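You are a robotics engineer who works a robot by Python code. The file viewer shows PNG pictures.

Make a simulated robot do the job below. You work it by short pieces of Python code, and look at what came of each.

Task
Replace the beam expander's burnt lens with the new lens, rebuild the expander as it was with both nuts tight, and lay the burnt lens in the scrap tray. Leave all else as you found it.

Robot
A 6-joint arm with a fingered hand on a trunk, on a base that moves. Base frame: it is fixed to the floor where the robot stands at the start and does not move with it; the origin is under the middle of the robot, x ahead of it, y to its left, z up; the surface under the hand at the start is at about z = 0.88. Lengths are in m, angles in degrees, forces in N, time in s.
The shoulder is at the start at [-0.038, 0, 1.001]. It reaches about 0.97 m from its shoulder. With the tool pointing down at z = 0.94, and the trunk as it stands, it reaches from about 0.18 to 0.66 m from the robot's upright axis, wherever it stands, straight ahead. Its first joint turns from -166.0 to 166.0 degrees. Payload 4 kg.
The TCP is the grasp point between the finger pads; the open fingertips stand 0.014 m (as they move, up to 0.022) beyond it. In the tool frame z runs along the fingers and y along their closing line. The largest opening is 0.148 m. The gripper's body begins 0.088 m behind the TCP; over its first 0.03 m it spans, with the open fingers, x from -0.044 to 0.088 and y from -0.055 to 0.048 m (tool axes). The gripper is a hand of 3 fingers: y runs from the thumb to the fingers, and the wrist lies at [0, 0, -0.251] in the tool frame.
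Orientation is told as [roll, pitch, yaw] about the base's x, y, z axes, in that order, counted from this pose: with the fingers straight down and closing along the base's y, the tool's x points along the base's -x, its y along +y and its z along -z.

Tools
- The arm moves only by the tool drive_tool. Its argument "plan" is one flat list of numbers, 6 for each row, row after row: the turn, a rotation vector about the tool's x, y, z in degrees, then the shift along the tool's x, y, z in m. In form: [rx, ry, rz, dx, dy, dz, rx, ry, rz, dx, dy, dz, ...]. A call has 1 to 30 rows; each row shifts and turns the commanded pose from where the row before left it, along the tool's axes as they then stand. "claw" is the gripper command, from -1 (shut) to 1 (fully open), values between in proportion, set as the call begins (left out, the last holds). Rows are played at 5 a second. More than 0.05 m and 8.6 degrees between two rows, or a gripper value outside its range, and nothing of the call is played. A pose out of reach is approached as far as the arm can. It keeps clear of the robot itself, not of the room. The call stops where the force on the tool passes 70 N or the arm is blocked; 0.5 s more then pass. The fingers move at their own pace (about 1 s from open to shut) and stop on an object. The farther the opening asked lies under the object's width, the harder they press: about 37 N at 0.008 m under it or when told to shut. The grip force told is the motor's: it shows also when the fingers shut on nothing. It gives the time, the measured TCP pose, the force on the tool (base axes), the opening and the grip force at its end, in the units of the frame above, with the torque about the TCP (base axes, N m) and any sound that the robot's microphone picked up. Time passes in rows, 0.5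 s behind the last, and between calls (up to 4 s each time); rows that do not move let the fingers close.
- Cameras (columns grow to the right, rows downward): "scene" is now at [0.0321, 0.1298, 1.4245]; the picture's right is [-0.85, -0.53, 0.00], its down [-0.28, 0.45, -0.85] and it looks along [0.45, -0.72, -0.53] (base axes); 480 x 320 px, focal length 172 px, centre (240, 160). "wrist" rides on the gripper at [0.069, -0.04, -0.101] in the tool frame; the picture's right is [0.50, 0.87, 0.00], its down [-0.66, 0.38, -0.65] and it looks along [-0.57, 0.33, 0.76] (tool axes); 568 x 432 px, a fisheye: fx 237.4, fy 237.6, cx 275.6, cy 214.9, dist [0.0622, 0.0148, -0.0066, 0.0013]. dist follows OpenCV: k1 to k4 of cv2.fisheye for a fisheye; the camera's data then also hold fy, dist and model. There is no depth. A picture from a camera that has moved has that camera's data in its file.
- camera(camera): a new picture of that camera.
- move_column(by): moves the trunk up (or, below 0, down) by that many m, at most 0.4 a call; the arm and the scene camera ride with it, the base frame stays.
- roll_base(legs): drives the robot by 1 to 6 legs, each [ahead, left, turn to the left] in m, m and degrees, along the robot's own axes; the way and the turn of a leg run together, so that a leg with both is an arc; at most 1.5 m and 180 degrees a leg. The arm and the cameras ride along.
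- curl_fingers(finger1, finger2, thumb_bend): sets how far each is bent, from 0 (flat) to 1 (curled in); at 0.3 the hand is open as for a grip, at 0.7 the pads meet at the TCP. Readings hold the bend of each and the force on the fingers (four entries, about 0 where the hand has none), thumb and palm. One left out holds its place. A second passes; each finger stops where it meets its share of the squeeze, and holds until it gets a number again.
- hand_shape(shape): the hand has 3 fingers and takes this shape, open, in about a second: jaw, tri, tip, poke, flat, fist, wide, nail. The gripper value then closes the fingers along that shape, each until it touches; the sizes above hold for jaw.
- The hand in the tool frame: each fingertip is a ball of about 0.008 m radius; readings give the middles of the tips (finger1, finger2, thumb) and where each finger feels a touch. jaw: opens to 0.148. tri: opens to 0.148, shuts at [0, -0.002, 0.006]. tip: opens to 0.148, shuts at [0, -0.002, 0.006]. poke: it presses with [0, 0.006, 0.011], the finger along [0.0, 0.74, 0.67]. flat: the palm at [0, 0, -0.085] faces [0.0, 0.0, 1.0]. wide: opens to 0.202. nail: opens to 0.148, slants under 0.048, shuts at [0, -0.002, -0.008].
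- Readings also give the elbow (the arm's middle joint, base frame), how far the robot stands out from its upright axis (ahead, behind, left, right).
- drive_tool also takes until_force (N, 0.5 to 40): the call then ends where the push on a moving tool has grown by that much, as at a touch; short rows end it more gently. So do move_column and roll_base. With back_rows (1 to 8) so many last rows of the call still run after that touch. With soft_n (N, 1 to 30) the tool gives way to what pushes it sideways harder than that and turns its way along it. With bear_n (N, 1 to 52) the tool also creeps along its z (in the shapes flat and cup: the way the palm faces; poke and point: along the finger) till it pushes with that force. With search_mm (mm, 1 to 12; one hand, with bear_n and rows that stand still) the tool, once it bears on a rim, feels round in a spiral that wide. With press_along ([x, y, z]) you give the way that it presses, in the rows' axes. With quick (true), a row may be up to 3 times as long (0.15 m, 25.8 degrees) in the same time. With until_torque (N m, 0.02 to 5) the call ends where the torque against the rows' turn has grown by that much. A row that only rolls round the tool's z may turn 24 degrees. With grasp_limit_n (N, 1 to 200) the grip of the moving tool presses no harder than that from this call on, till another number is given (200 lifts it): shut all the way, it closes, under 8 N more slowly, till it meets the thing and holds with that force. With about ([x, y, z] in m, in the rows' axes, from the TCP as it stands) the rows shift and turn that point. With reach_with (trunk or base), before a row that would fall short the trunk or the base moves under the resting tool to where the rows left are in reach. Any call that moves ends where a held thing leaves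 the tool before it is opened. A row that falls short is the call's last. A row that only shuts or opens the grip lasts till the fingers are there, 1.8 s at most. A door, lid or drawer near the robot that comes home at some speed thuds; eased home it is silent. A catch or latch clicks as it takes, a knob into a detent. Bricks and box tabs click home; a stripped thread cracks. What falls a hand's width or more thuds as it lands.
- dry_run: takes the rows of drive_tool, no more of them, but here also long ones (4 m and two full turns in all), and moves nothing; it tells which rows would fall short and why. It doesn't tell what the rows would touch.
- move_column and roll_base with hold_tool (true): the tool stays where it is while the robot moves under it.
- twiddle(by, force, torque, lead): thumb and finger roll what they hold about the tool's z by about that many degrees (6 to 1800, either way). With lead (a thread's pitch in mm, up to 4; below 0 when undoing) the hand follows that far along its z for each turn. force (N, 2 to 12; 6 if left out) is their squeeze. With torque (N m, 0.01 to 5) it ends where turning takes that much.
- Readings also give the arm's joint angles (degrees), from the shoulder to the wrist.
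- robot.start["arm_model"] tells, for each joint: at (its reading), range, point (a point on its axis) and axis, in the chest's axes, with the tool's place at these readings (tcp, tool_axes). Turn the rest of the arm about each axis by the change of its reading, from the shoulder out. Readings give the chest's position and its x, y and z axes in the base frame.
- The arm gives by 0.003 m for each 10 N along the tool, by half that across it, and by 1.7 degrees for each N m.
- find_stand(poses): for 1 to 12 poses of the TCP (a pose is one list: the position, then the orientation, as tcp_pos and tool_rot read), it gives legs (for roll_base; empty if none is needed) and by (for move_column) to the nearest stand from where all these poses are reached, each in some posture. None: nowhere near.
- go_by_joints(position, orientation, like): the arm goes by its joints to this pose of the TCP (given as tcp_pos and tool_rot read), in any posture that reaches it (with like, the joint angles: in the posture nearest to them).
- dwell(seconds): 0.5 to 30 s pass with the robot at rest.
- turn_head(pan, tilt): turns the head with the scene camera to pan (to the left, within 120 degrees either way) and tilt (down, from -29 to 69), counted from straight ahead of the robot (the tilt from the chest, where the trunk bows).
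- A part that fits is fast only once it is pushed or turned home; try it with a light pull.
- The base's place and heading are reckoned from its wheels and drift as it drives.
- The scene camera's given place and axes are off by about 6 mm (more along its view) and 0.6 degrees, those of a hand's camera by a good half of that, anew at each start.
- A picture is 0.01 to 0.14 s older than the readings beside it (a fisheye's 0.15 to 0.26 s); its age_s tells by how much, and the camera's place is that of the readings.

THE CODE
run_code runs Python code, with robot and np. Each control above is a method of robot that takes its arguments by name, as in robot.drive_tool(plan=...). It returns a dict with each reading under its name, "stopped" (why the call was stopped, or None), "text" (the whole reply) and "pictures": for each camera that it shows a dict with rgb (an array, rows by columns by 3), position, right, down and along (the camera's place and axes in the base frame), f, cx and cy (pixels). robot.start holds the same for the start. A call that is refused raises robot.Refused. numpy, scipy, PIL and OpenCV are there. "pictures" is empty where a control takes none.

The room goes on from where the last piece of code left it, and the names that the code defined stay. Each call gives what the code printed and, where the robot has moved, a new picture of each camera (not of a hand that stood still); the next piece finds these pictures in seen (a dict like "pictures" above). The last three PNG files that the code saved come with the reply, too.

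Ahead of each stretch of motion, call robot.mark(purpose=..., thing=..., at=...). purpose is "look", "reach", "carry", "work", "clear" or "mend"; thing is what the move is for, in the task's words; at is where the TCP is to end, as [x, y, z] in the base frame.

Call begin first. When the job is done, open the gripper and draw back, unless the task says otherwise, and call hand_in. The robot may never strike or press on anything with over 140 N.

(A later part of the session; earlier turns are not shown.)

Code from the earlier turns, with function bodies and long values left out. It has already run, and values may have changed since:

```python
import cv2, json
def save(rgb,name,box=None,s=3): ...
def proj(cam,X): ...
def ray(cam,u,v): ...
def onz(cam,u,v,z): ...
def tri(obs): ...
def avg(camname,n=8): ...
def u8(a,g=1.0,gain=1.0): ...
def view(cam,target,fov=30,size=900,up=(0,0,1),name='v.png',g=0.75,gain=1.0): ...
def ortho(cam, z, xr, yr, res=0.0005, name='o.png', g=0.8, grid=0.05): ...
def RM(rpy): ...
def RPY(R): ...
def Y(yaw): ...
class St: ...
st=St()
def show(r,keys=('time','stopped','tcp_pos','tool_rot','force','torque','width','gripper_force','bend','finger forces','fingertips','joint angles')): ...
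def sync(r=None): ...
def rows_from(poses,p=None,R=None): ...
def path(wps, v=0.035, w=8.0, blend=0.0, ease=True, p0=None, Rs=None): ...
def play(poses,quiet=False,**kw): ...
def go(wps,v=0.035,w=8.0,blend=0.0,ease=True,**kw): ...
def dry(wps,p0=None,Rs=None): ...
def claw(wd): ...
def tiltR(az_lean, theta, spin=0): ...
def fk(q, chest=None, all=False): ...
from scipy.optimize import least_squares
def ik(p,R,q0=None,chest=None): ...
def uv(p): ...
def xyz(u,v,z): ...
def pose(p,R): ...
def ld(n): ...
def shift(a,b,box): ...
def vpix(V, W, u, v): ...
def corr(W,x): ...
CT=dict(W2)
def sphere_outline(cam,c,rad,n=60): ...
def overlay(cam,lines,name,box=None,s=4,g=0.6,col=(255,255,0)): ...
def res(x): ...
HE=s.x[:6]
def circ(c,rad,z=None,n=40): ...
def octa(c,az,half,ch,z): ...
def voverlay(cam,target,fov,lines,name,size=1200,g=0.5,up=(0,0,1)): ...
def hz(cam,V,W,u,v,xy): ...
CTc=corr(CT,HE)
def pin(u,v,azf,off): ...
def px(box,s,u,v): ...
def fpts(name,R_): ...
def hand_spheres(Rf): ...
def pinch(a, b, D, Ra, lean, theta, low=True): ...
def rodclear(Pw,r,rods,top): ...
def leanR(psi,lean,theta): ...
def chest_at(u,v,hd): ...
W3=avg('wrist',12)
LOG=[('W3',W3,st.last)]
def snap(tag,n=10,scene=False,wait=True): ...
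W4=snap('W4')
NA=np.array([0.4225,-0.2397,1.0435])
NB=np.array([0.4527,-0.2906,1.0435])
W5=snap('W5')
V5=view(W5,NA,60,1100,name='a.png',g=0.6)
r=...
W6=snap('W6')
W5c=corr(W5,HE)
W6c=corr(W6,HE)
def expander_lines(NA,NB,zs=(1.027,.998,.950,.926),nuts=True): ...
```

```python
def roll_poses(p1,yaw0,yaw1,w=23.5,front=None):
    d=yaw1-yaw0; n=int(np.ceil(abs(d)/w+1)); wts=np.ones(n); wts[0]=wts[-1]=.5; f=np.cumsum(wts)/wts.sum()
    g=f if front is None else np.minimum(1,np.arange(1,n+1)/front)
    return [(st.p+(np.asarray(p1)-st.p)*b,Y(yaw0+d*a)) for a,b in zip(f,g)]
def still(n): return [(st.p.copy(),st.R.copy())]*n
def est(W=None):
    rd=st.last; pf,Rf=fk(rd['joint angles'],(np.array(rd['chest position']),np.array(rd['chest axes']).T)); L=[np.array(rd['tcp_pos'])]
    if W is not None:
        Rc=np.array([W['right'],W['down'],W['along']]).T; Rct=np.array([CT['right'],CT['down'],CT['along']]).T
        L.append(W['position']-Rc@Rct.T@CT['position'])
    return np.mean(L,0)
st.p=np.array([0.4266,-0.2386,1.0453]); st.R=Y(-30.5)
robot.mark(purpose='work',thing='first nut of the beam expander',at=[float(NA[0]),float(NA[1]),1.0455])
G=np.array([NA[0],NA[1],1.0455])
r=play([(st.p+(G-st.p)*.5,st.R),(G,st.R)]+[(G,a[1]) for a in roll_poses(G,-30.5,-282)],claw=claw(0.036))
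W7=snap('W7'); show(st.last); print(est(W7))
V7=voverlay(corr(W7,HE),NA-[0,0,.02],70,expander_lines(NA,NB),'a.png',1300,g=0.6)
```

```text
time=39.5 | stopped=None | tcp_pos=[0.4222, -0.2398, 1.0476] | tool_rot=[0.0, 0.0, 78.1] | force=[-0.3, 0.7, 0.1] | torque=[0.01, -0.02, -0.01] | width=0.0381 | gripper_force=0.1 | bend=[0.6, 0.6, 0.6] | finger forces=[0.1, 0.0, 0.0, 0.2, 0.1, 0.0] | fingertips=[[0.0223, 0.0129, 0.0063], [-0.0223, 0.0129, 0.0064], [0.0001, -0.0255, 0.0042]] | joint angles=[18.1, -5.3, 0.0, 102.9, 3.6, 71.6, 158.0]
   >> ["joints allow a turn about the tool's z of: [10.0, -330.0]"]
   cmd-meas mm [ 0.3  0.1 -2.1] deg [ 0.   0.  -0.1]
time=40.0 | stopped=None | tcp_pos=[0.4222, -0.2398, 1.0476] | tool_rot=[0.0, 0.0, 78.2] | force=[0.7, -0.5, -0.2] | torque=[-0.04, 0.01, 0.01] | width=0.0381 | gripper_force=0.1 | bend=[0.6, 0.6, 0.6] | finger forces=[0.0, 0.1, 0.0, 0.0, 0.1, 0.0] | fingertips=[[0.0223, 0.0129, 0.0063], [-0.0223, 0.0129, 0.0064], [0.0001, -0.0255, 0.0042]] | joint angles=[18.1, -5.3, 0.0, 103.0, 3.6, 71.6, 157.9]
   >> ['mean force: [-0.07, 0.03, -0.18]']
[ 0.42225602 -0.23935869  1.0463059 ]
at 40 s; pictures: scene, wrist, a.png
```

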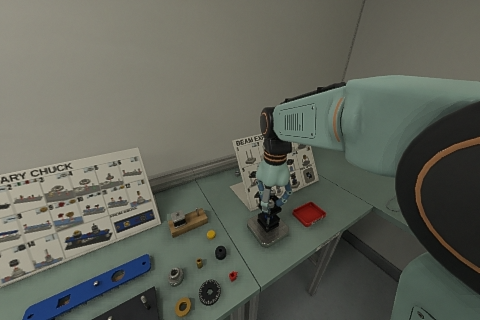

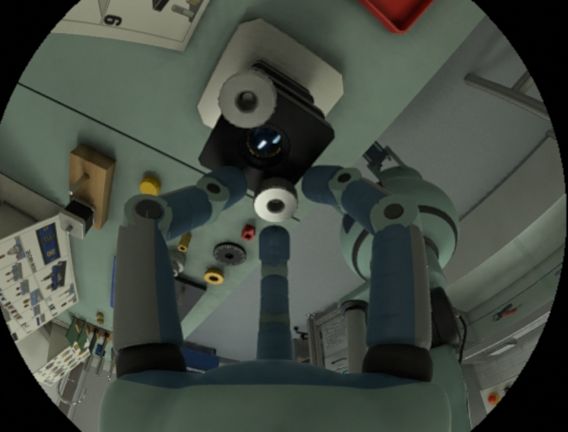

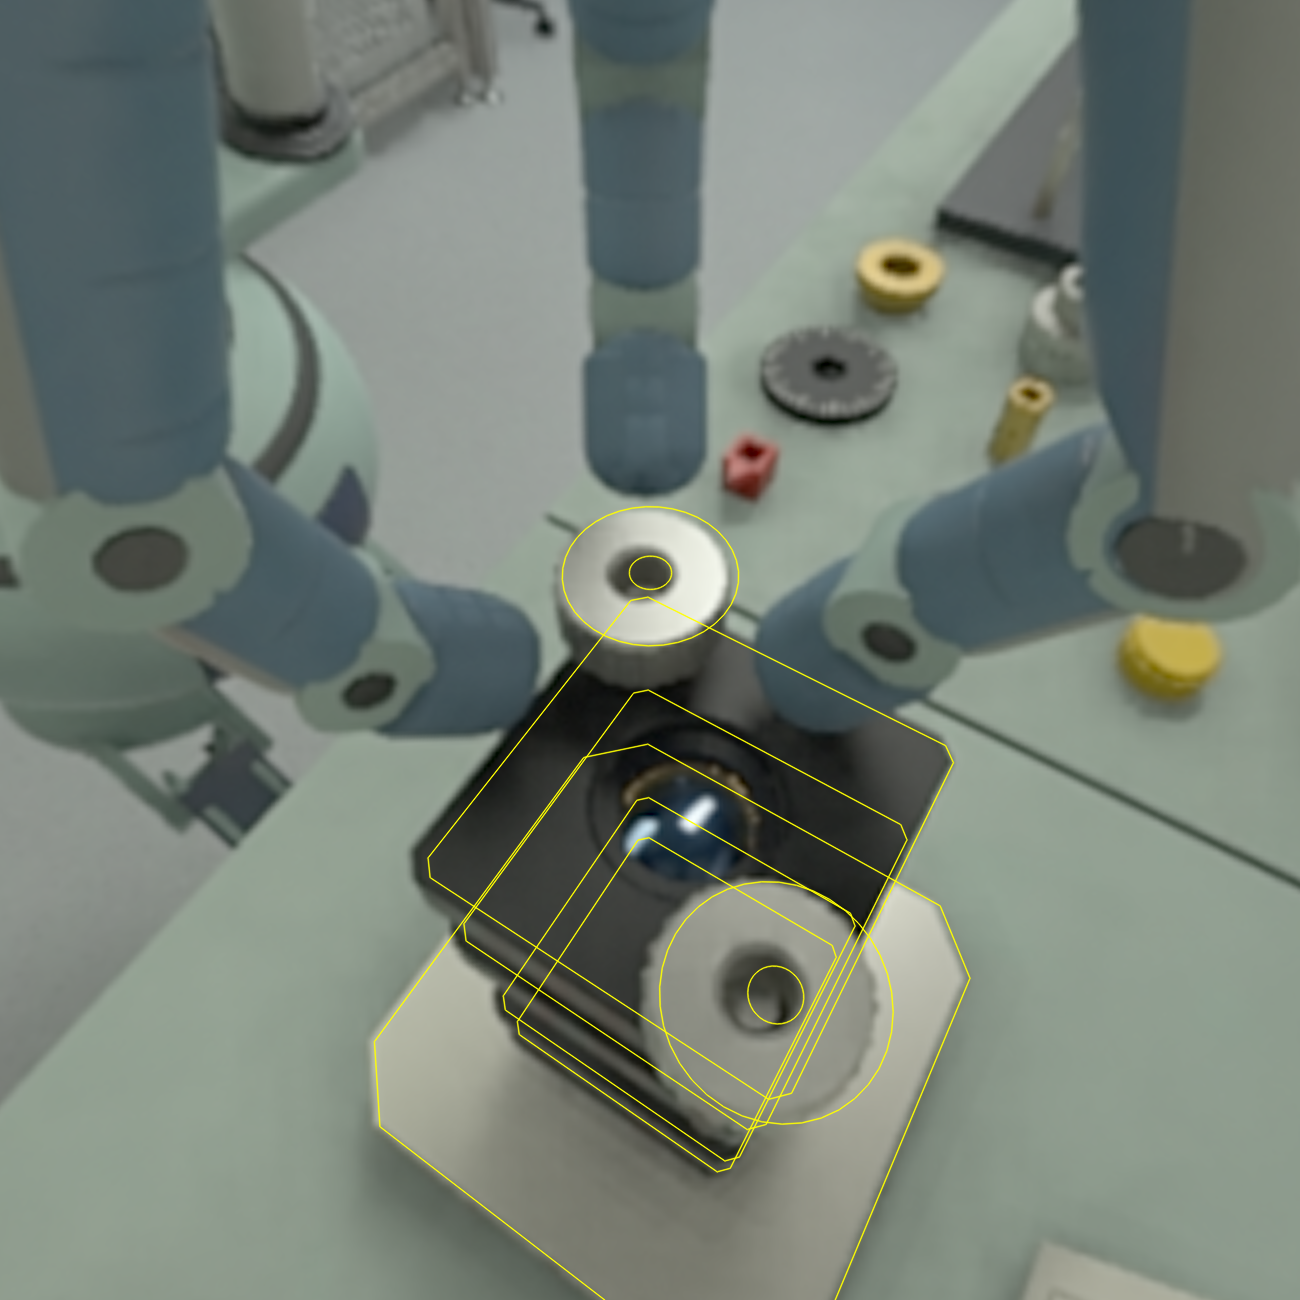

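```python
r=play(still(2),claw=-1,grasp_limit_n=10)
print(r['text'])
W8=snap('W8'); show(st.last)
V8=voverlay(corr(W8,HE),NA-[0,0,.02],70,expander_lines(NA,NB)[-4:],'a.png',1300,g=0.6)
```

```text
time=41.4 | stopped=None | tcp_pos=[0.4217, -0.2399, 1.0474] | tool_rot=[0.0, 0.0, 78.4] | force=[-0.8, -0.8, 0.4] | torque=[-0.03, 0.02, 0.01] | width=0.0234 | gripper_force=6.7 | bend=[0.64, 0.65, 0.63] | finger forces=[6.6, 5.1, 0.1, 0.1, 4.7, 0.0] | fingertips=[[0.0169, 0.0103, 0.0062], [-0.0148, 0.0091, 0.0051], [-0.0002, -0.0197, 0.0051]] | joint angles=[18.1, -5.3, 0.0, 103.0, 3.6, 71.6, 157.8]
   >> ['mean force: [-0.39, -0.25, 0.37]', 'touch: [[0.0119, 0.0061, 0.0056], [-0.01, 0.0057, 0.0049], [0.0009, -0.0134, 0.0059]]', "joints allow a turn about the tool's z of: [10.0, -330.0]"]
   cmd-meas mm [ 0.8  0.2 -1.9] deg [ 0.   0.  -0.4]
time: 41.4
tcp_pos: [0.4217, -0.2399, 1.0474]
tool_rot: [0.0, 0.0, 78.4]
force: [-0.8, -0.8, 0.4]
mean force: [-0.39, -0.25, 0.37]
torque: [-0.03, 0.02, 0.01]
width: 0.0234
gripper_force: 6.7
shape: tip
bend: [0.64, 0.65, 0.63]
finger forces: [6.6, 5.1, 0.1, 0.1, 4.7, 0.0]
fingertips: [[0.0169, 0.0103, 0.0062], [-0.0148, 0.0091, 0.0051], [-0.0002, -0.0197, 0.0051]]
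touch: [[0.0119, 0.0061, 0.0056], [-0.01, 0.0057, 0.0049], [0.0009, -0.0134, 0.0059]]
joint angles: [18.1, -5.3, 0.0, 103.0, 3.6, 71.6, 157.8]
elbow: [0.1397, -0.0507, 1.3703]
joints allow a turn about the tool's z of: [10.0, -330.0]
trunk travel left (down, up): [-0.15, 0.167]
robot x, y, heading: [0.0995, -0.0429, -14.7]
stands out: [0.425, 0.316, 0.366, 0.26]
chest position: [0.0356, -0.0243, 1.0076]
chest axes: [[0.9477, -0.2521, -0.1959], [0.2571, 0.9664, 0.0001], [0.1893, -0.0504, 0.9806]]
head pan, tilt: [-30.0, 30.1]
time=41.9 | stopped=None | tcp_pos=[0.4218, -0.2399, 1.0474] | tool_rot=[0.0, 0.0, 78.4] | force=[-1.3, 0.0, 0.2] | torque=[0.01, 0.02, -0.02] | width=0.0236 | gripper_force=7.2 | bend=[0.64, 0.65, 0.63] | finger forces=[6.9, 5.1, 0.0, 0.0, 4.7, 0.0] | fingertips=[[0.0169, 0.0103, 0.0062], [-0.0148, 0.0091, 0.0051], [-0.0002, -0.0197, 0.0051]] | joint angles=[18.1, -5.3, 0.0, 103.0, 3.6, 71.6, 157.9]
   >> ['mean force: [-1.21, -0.36, 0.11]', 'touch: [[0.0122, 0.0054, 0.0059], [-0.0098, 0.0066, 0.0046], [0.0004, -0.0128, 0.0044]]']
at 42 s; pictures: scene, wrist, a.png
```

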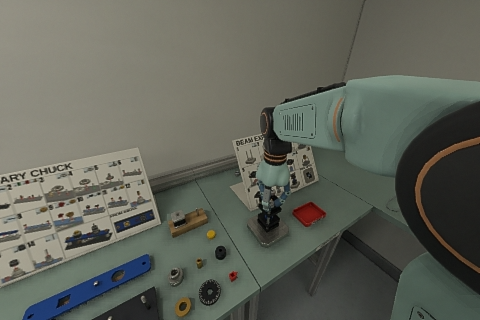

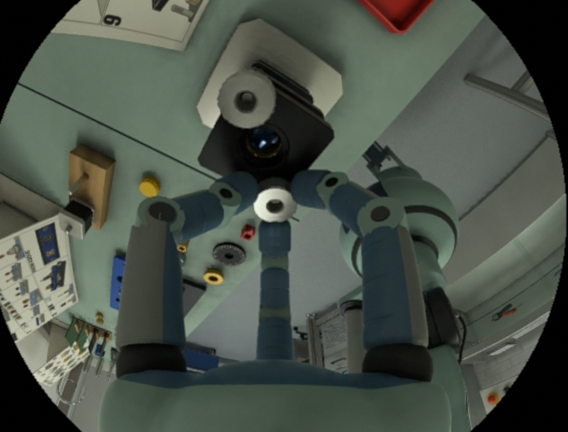

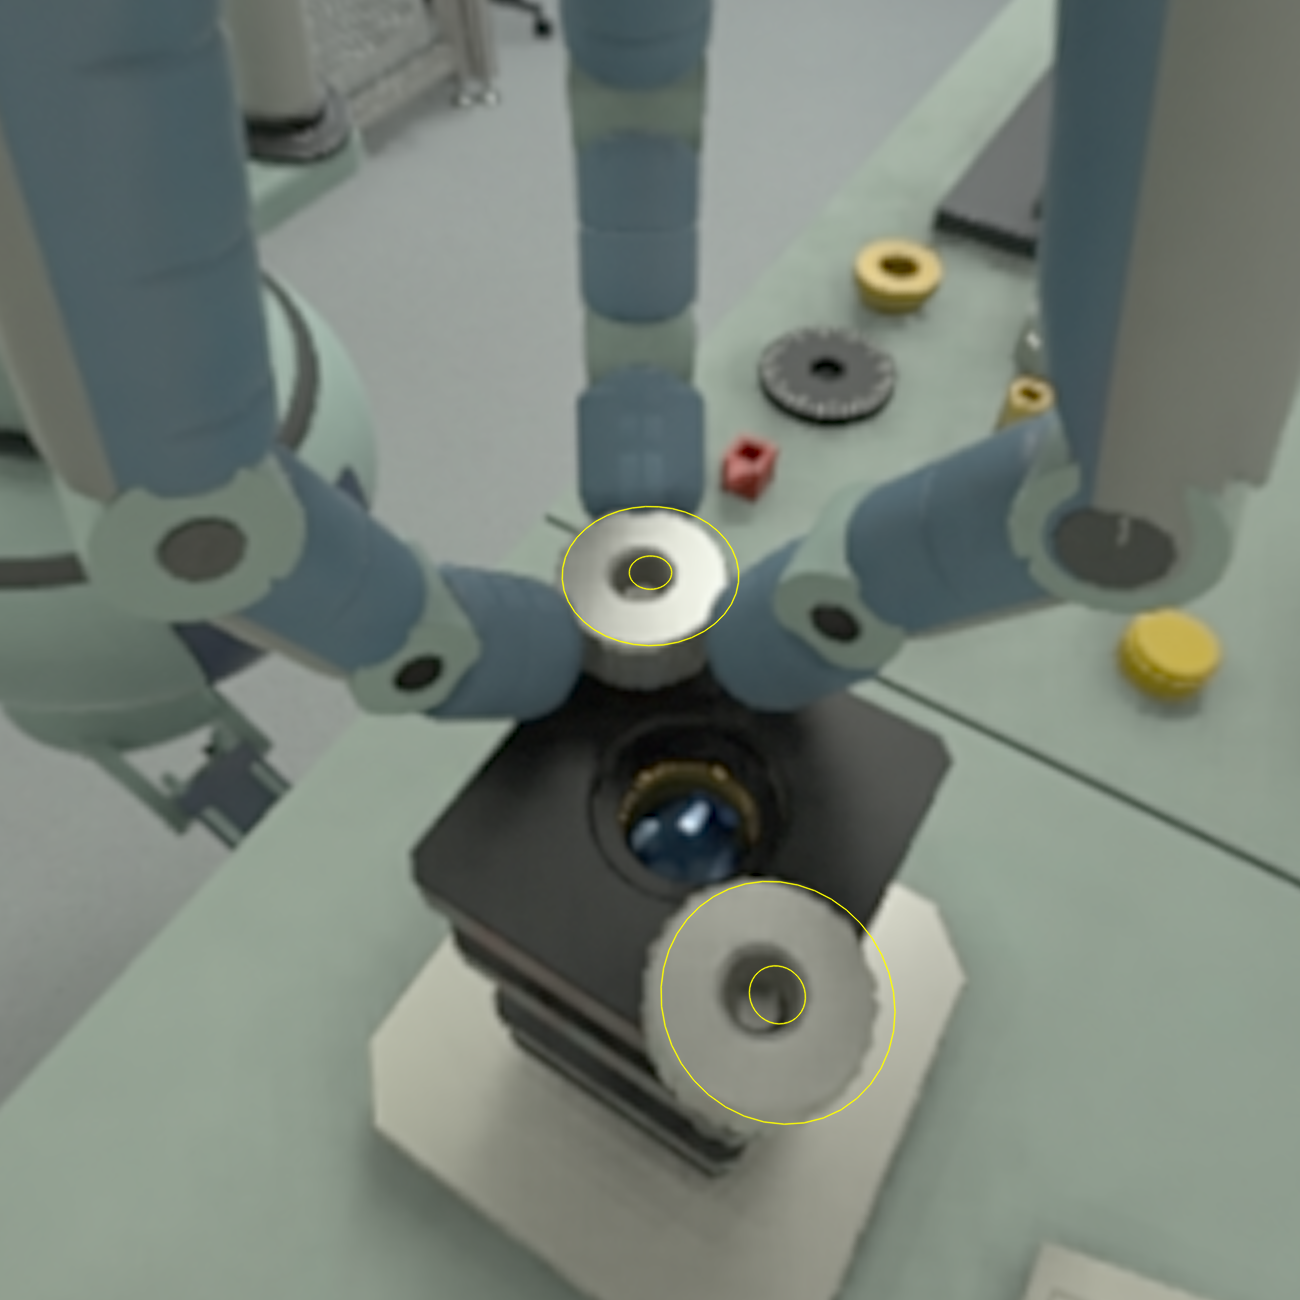

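```python
K=('time','stopped','tcp_pos','tool_rot','force','mean force','torque','width','finger forces','fingertips','joint angles')
def sh(r): print(' | '.join('%s=%s'%(k,r.get(k)) for k in K if k in r)); ex=[l for l in r['text'].split('\n') if l.split(':')[0] not in set(K)|{'gripper_force','shape','bend','elbow','trunk travel left (down, up)','robot x, y, heading','stands out','chest position','chest axes','head pan, tilt',"joints allow a turn about the tool's z of",'touch'}]; print('  >>',ex) if ex else None
r=play(roll_poses(st.p+[0,0,0.0005],-282,-122),quiet=True,until_torque=0.25); sh(r)
if not r['stopped']:
    r=play(roll_poses(st.p+[0,0,0.0005],-122,38),quiet=True,until_torque=0.25); sh(r)
W9=snap('W9'); sh(st.last)
V9=voverlay(corr(W9,HE),NA-[0,0,.02],70,expander_lines(NA,NB)[-5:],'a.png',1300,g=0.6)
```

```text
time=44.7 | stopped=None | tcp_pos=[0.4223, -0.2417, 1.0463] | tool_rot=[0.6, -0.3, -121.9] | force=[-0.9, -9.9, 2.2] | torque=[-0.11, -0.01, -0.19] | width=0.0226 | finger forces=[16.1, 5.0, 0.1, 0.0, 10.2, 0.1] | fingertips=[[0.0006, 0.0143, 0.0007], [-0.0116, 0.0057, 0.0033], [0.0002, -0.0197, 0.0056]] | joint angles=[18.0, -5.5, 0.0, 102.9, 3.2, 71.3, -1.7]
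time=46.7 | stopped=None | tcp_pos=[0.4253, -0.2414, 1.05] | tool_rot=[-0.6, 0.0, 38.5] | force=[7.7, -7.6, 8.3] | torque=[-0.05, -0.1, -0.1] | width=0.0132 | finger forces=[4.6, 14.5, 0.0, 0.0, 0.0, 0.0] | fingertips=[[-0.0022, 0.0042, -0.0014], [-0.0112, -0.0084, 0.0026], [0.0003, -0.0112, 0.004]] | joint angles=[18.0, -5.3, 0.0, 102.2, 3.4, 71.6, -162.1]
time=47.2 | stopped=None | tcp_pos=[0.4253, -0.2411, 1.0504] | tool_rot=[-0.7, -0.1, 38.4] | force=[8.2, -7.4, 8.2] | mean force=[8.27, -6.72, 8.51] | torque=[-0.09, -0.11, -0.12] | width=0.0121 | finger forces=[6.5, 12.9, 0.0, 0.0, 7.9, 0.0] | fingertips=[[-0.0022, 0.0042, -0.0014], [-0.0126, -0.008, 0.001], [0.0003, -0.0112, 0.004]] | joint angles=[18.0, -5.3, 0.0, 102.2, 3.5, 71.6, -162.1]
at 47 s; pictures: scene, wrist, a.png
```

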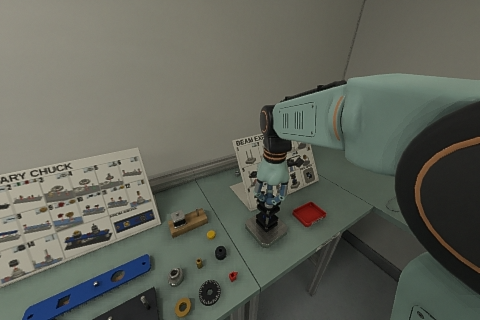

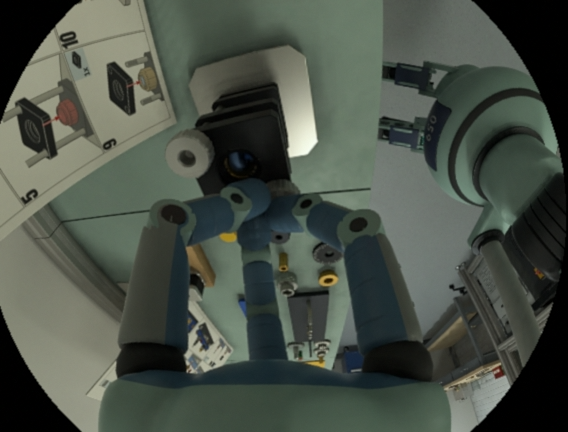

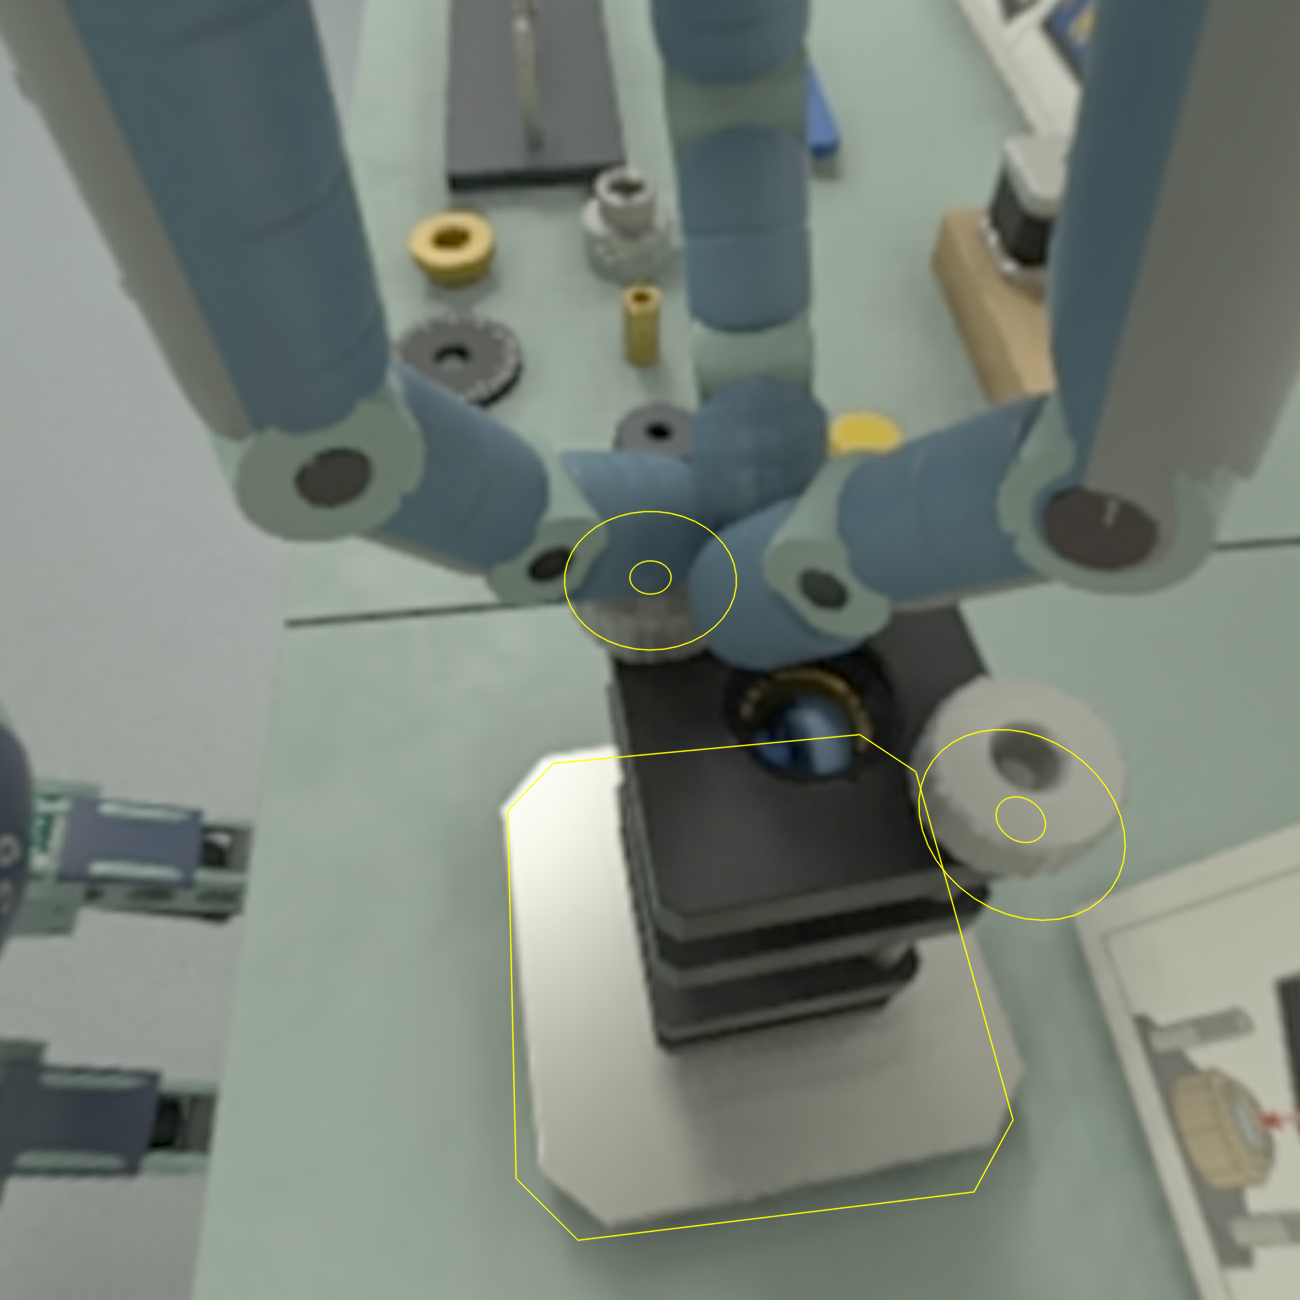

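```python
robot.mark(purpose='mend',thing='first nut of the beam expander',at=[float(NA[0]),float(NA[1]),1.058])
r=play([(st.p+[0,0,0.006],st.R),(st.p+[0,0,0.012],st.R)]+[(st.p+[0,0,0.012],st.R)]*2,quiet=True,claw=claw(0.038)); sh(r)
W10=snap('W10'); sh(st.last)
V10=voverlay(corr(W10,HE),NA-[0,0,.02],70,expander_lines(NA,NB)[-5:],'a.png',1300,g=0.6)
```

```text
time=48.4 | stopped=None | tcp_pos=[0.4227, -0.2383, 1.0569] | tool_rot=[-0.3, 0.1, 38.2] | force=[0.1, -0.4, -0.3] | mean force=[-0.17, -0.21, 0.21] | torque=[0.01, 0.01, 0.0] | width=0.0372 | finger forces=[0.0, 0.0, 0.0, 0.0, 0.1, 0.1] | fingertips=[[0.0211, 0.0132, 0.005], [-0.0228, 0.0122, 0.0043], [0.0004, -0.0265, 0.0056]] | joint angles=[18.0, -5.6, 0.0, 101.4, 3.5, 73.4, -161.9]
time=48.9 | stopped=None | tcp_pos=[0.4227, -0.2383, 1.0569] | tool_rot=[-0.3, 0.1, 38.2] | force=[0.1, -0.2, -0.3] | mean force=[-0.05, 0.3, 0.24] | torque=[-0.02, 0.01, 0.0] | width=0.0373 | finger forces=[0.0, 0.1, 0.1, 0.0, 0.0, 0.1] | fingertips=[[0.0235, 0.0143, 0.0064], [-0.0232, 0.0126, 0.0056], [-0.0003, -0.0274, 0.0054]] | joint angles=[18.0, -5.6, 0.0, 101.4, 3.5, 73.4, -161.9]
at 49 s; pictures: scene, wrist, a.png
```

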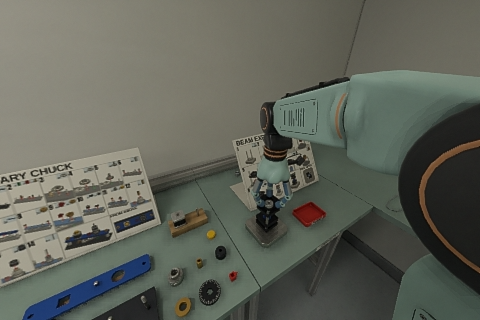

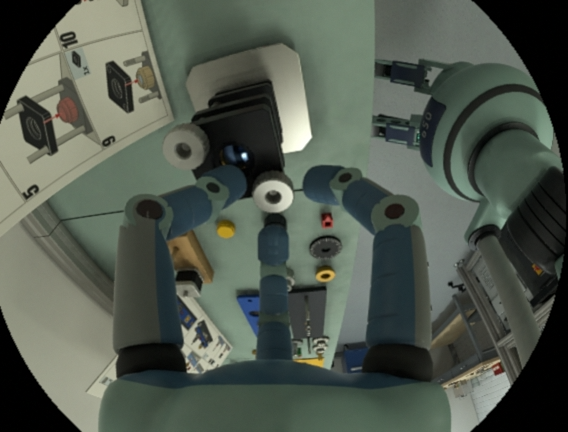

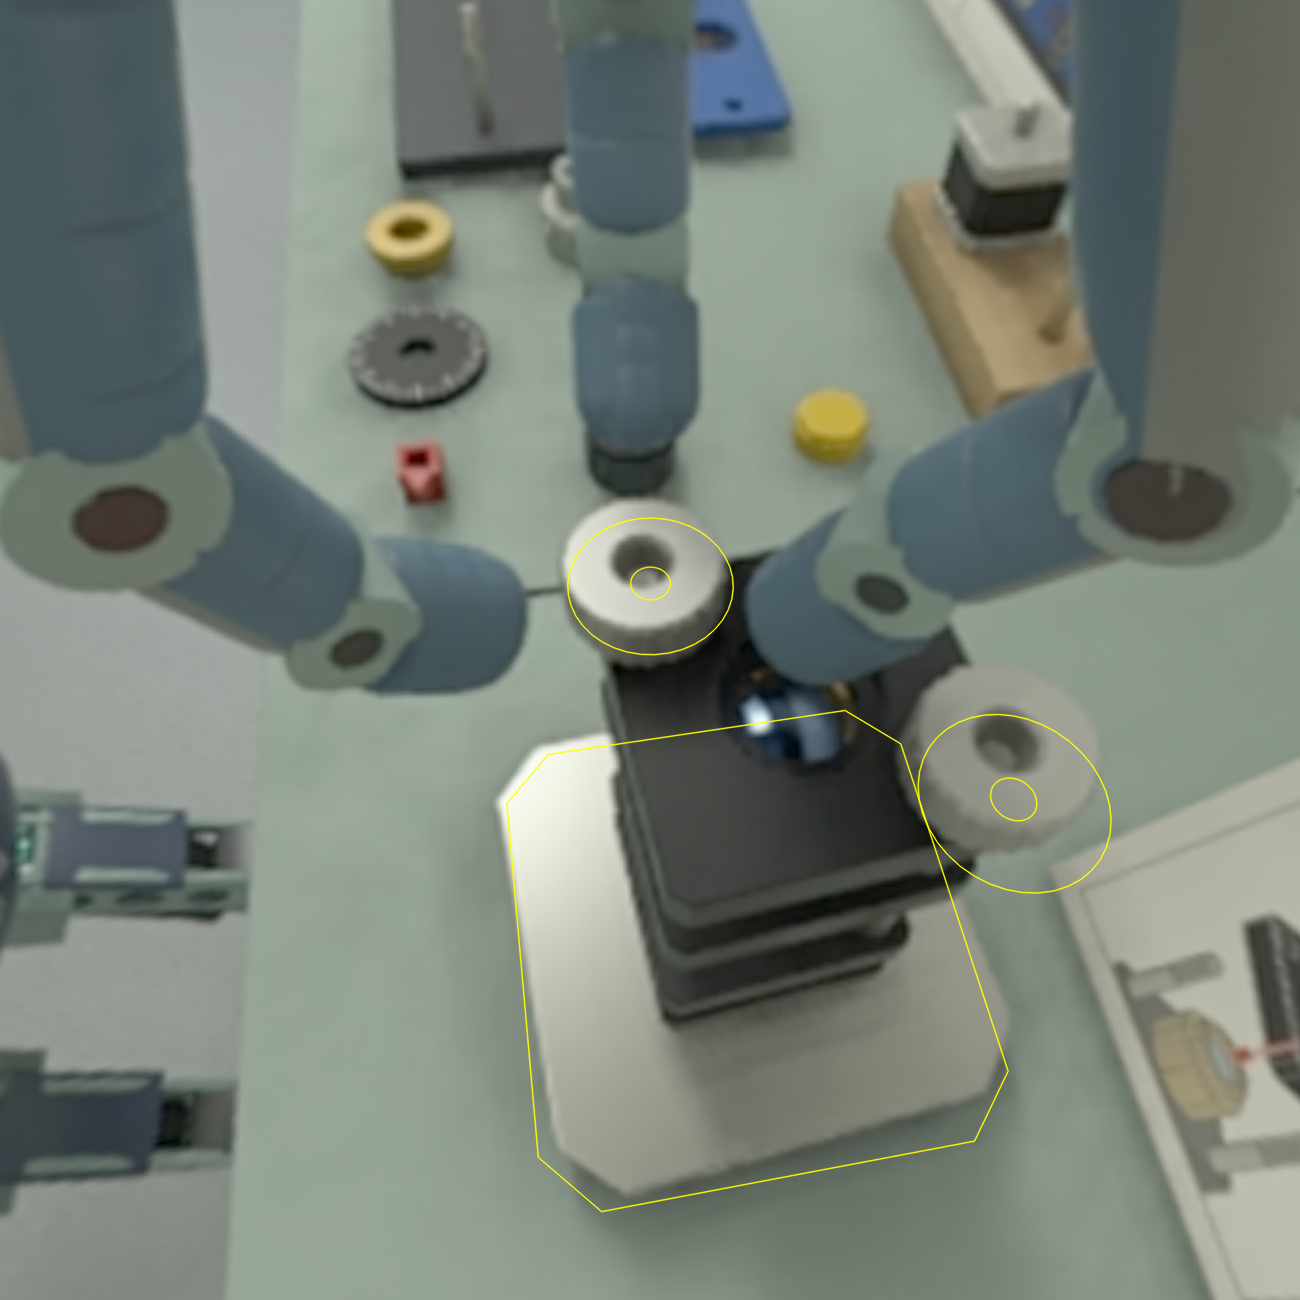

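```python
from scipy.ndimage import map_coordinates, gaussian_filter
def fingerR(rd): 
    t=np.array(rd['fingertips']); return {'f1':np.hypot(*t[0,:2]),'f2':np.hypot(*t[1,:2]),'th':np.hypot(*t[2,:2])}
def handmask(rd,grow=4):
    P,r,tg=hand_spheres(fingerR(rd)); m=np.zeros((432,568),np.uint8); t=np.array(rd['fingertips'])
    k=np.isin(tg,['f1','f2','th']); P=np.r_[P[k],t]; r=np.r_[r[k],[.009]*3]
    for p,rr in zip(P,r):
        cv2.fillConvexPoly(m,np.round(proj(CTc,sphere_outline(CTc,p,rr,16))).astype(np.int32),1)
    m[352:]=1
    yy,xx=np.mgrid[:432,:568]; m[np.hypot(xx-275.6,yy-214.9)>280]=1
    return cv2.dilate(m,np.ones((2*grow+1,2*grow+1),np.uint8))>0
def seg_pts(poly,step=0.002,trim=0.0012):
    P=[];T=[]
    for a,b in zip(poly[:-1],poly[1:]):
        L_=np.linalg.norm(b-a)
        if L_<2*trim+1e-4: continue
        n=max(1,int((L_-2*trim)/step)); 
        for s_ in (np.linspace(trim,L_-trim,n) if n>1 else [L_/2]): P.append(a+(b-a)*s_/L_); T.append((b-a)/L_)
    return np.array(P),np.array(T)
def circ_pts(c,rad,z,n=28):
    t=np.linspace(0,2*np.pi,n,endpoint=False)
    return np.c_[c[0]+rad*np.cos(t),c[1]+rad*np.sin(t),np.full(n,z)],np.c_[-np.sin(t),np.cos(t),np.zeros(n)]
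def find_edges(W,cam,P,T,mask,rng=3.0,thr=4.0):
    if 'sm' not in W: W['sm']=[gaussian_filter(np.asarray(W['rgb'],float)[...,c],0.5) for c in range(3)]
    q=proj(cam,P); t=proj(cam,P+T*1e-4)-q; t/=np.linalg.norm(t,axis=1)[:,None]; n=np.c_[-t[:,1],t[:,0]]
    s_=np.arange(-rng-0.5,rng+0.51,0.25); out=np.full((len(P),2),np.nan)
    prof=0
    for o in(-1,0,1):
        X=q[:,None,:]+n[:,None,:]*s_[None,:,None]+t[:,None,:]*o*0.7
        prof=prof+np.stack([map_coordinates(ch,[X[...,1],X[...,0]],order=1,mode='nearest') for ch in W['sm']],-1)/3
    g=np.linalg.norm(prof[:,4:]-prof[:,:-4],axis=2); ss=s_[2:-2]
    for i in range(len(P)):
        u,v=int(round(q[i,0])),int(round(q[i,1]))
        if not(3<u<565 and 3<v<429) or mask[v,u]: continue
        j=np.argmax(g[i])
        if j==0 or j==len(ss)-1 or g[i,j]<thr: continue
        w=np.maximum(g[i]-0.6*g[i,j],0)*(np.abs(ss-ss[j])<1.3)
        out[i]=q[i]+n[i]*(w@ss/w.sum())
    return out,n
def occl(cam,P,solids):
    # solids: (centre,az,half,z0,z1,round?) ; true where the sight line passes a solid
    o=np.zeros(len(P),bool); c=cam['position']
    for ctr,az_,half,z0,z1,rnd in solids:
        a=np.radians(az_); M=np.array([[np.cos(a),np.sin(a)],[-np.sin(a),np.cos(a)]])
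        for z in np.linspace(z0,z1,max(3,int((z1-z0)/0.003))):
            t=(z-P[:,2])/(c[2]-P[:,2]); Q=(P[:,:2]+(c[:2]-P[:,:2])*t[:,None]-np.asarray(ctr)[:2])@M.T
            ins=(np.hypot(*Q.T) if rnd else np.abs(Q).max(1))<half
            o|=ins&(z>P[:,2]+0.002)
    return o
GE=dict(bh=.059,bc=.0135,bz=.9055,rd=.0296,nr=.0122)
def rods_of(E,g=None):
    g=g or GE; a=np.radians(E[2]-45); d=np.array([np.cos(a),np.sin(a)])*g['rd']; return np.array(E[:2])-d,np.array(E[:2])+d
def model_pts(E,g,zA,zB):
    A,B=rods_of(E,g); o=octa(E[:2],E[2],g['bh'],g['bc'],g['bz']); P=[];T=[]
    for a,b,n in zip(o[:-1],o[1:],(5,24)*4):
        for s_ in np.linspace(.5/n+.04,1-.5/n-.04,n): P.append(a+(b-a)*s_); T.append((b-a)/np.linalg.norm(b-a))
    P=[np.array(P)];T=[np.array(T)];tag=['base']*len(P[0])
    for c,z,nm in((A,zA,'A'),(B,zB,'B')):
        if z is None: continue
        p,t=circ_pts(c,g['nr'],z); P.append(p);T.append(t); tag+=[nm]*len(p)
        p,t=circ_pts(c,g.get('hr',.0045),z,12); P.append(p);T.append(t); tag+=[nm+'h']*len(p)
    return np.concatenate(P),np.concatenate(T),np.array(tag)
def stack_solids(E,zs=((.916,.926),(.939,.950),(.988,.998),(1.017,1.027)),nuts=True):
    A,B=rods_of(E); s=[(E,E[2],.031,a,b,False) for a,b in zs]+[(A,0,.006,.905,1.04,True),(B,0,.006,.905,1.04,True)]
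    if nuts: s+=[(A,0,.015,1.03,1.045,True),(B,0,.015,1.03,1.045,True)]
    return s
def mkE(NA,NB): d=NB-NA; return np.array([(NA[0]+NB[0])/2,(NA[1]+NB[1])/2,np.degrees(np.arctan2(d[1],d[0]))+45])
E0=mkE(NA,NB); print(E0)
W10c=corr(W10,HE); a10=onz(W10c,*proj(W10c,W10c['position']+ray(V10,642,560)),1.0435); b10=onz(W10c,*proj(W10c,W10c['position']+ray(V10,1006,745)),1.0435); print(a10,b10)
cs=[onz(W10c,*proj(W10c,W10c['position']+ray(V10,u,v)),.9055) for u,v in((497,798),(560,1145),(625,1192),(985,1095))]; print(np.round(cs,4))
d=cs[1]-cs[0]; az1=np.degrees(np.arctan2(d[1],d[0]))+90; a=np.radians(az1); c1=(cs[0]+cs[1])/2+.059*np.array([np.cos(a),np.sin(a),0]); E1=np.array([c1[0],c1[1],az1]); print(E1)
VIEWS=[(W3,LOG[0][2],0),(W4,W4['rd'],0),(W5,W5['rd'],0),(W6,W6['rd'],1),(W7,W7['rd'],1),(W10,W10['rd'],2)]
masks=[handmask(rd) for W,rd,k in VIEWS]
def unpack(x):
    g=dict(bh=x[6]/1e3,bc=x[7]/1e3,bz=x[8]/1e3,rd=x[9]/1e3,nr=x[10]/1e3,hr=x[11]/1e3); sc=np.array([1e-3,1e-3,1])
    Es=[x[12:15]*sc,x[15:18]*sc,x[18:21]*sc]; zB=x[21]/1e3; zA=[zB,x[22]/1e3,x[23]/1e3]
    return x[:6],g,Es,zA,zB,x[24:].reshape(-1,6)
sc=np.array([1e3,1e3,1]); x=np.r_[HE,59,13.5,905.5,29.6,12.2,4.5,E0*sc,E0*sc,E1*sc,1043.5,1043.5,1044.5,np.zeros(6*len(VIEWS))]
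for it,rng in enumerate((4,3,2,1.75)):
    he,g,Es,zA,zB,dp=unpack(x); M=[]
    for (W,rd,k),mk,d_ in zip(VIEWS,masks,dp):
        cam=corr(W,he+d_); P,T,tg=model_pts(Es[k],g,zA[k],zB); q,n=find_edges(W,cam,P,T,mk,rng)
        ok=~np.isnan(q[:,0])&~((tg=='base')&occl(cam,P,stack_solids(Es[k]))); M.append((q,n,ok))
    def res(x):
        he,g,Es,zA,zB,dp=unpack(x); r=[]
        for (W,rd,k),(q,n,ok),d_ in zip(VIEWS,M,dp):
            P,T,tg=model_pts(Es[k],g,zA[k],zB); e=((proj(corr(W,he+d_),P[ok])-q[ok])*n[ok]).sum(1); r+=list(np.sign(e)*np.sqrt(np.log1p((e/.4)**2))*0.5)
        return np.r_[r,he/np.array([2,2,3,.35,.35,.35]),(dp/np.array([.55,.55,.55,.1,.1,.1])).ravel()]
    x=least_squares(res,x,x_scale=1,max_nfev=25).x
he,g,Es,zA,zB,dp=unpack(x); print('HE',np.round(he,2),{k:round(v*1e3,2) for k,v in g.items()},np.round(Es,4),np.round(zA,4),round(zB,4)); print(np.round(dp,2),[m[2].sum() for m in M])
for i,nm in ((5,'a'),(4,'b'),(2,'c')):
    W,rd,k=VIEWS[i]; A,B=rods_of(Es[k],g)
    voverlay(corr(W,he+dp[i]),NA-[0,0,.03],65,[octa(Es[k][:2],Es[k][2],g['bh'],g['bc'],g['bz']),circ(A,g['nr'],zA[k]),circ(B,g['nr'],zB),circ(A,g['hr'],zA[k]),circ(B,g['hr'],zB),octa(Es[k][:2],Es[k][2],.0275,.002,1.027)],nm+'.png',1200,g=.6)
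```

```text
[  0.4376     -0.26515   -14.3184864]
[ 0.42307195 -0.23531535  1.0435    ] [ 0.4563161  -0.28371071  1.0435    ]
[[ 0.3897 -0.2039  0.9055]
 [ 0.3749 -0.2944  0.9055]
 [ 0.3855 -0.3097  0.9055]
 [ 0.4752 -0.3262  0.9055]]
[ 0.44055308 -0.25865847 -9.25870612]
HE [-0.22 -2.07 -4.    0.55  0.23  0.23] {'bh': np.float64(61.07), 'bc': np.float64(14.29), 'bz': np.float64(898.84), 'rd': np.float64(29.98), 'nr': np.float64(12.73), 'hr': np.float64(4.44)} [[  0.4366  -0.2649 -14.2153]
 [  0.4377  -0.2658 -14.3269]
 [  0.4416  -0.2601 -10.1029]] [1.041  1.0421 1.0411] 1.041
[[-0.09  0.    0.44 -0.03  0.02  0.01]
 [-0.04 -0.32  0.08  0.   -0.    0.01]
 [ 0.13  0.06 -0.23  0.05  0.   -0.01]
 [ 0.06 -0.39  0.28  0.06  0.01  0.  ]
 [-0.08  0.13 -0.3   0.03 -0.03 -0.01]
 [-0.    0.36 -0.41 -0.07  0.02  0.02]] [np.int64(149), np.int64(137), np.int64(132), np.int64(114), np.int64(129), np.int64(154)]
at 49 s; pictures: a.png, b.png, c.png
```

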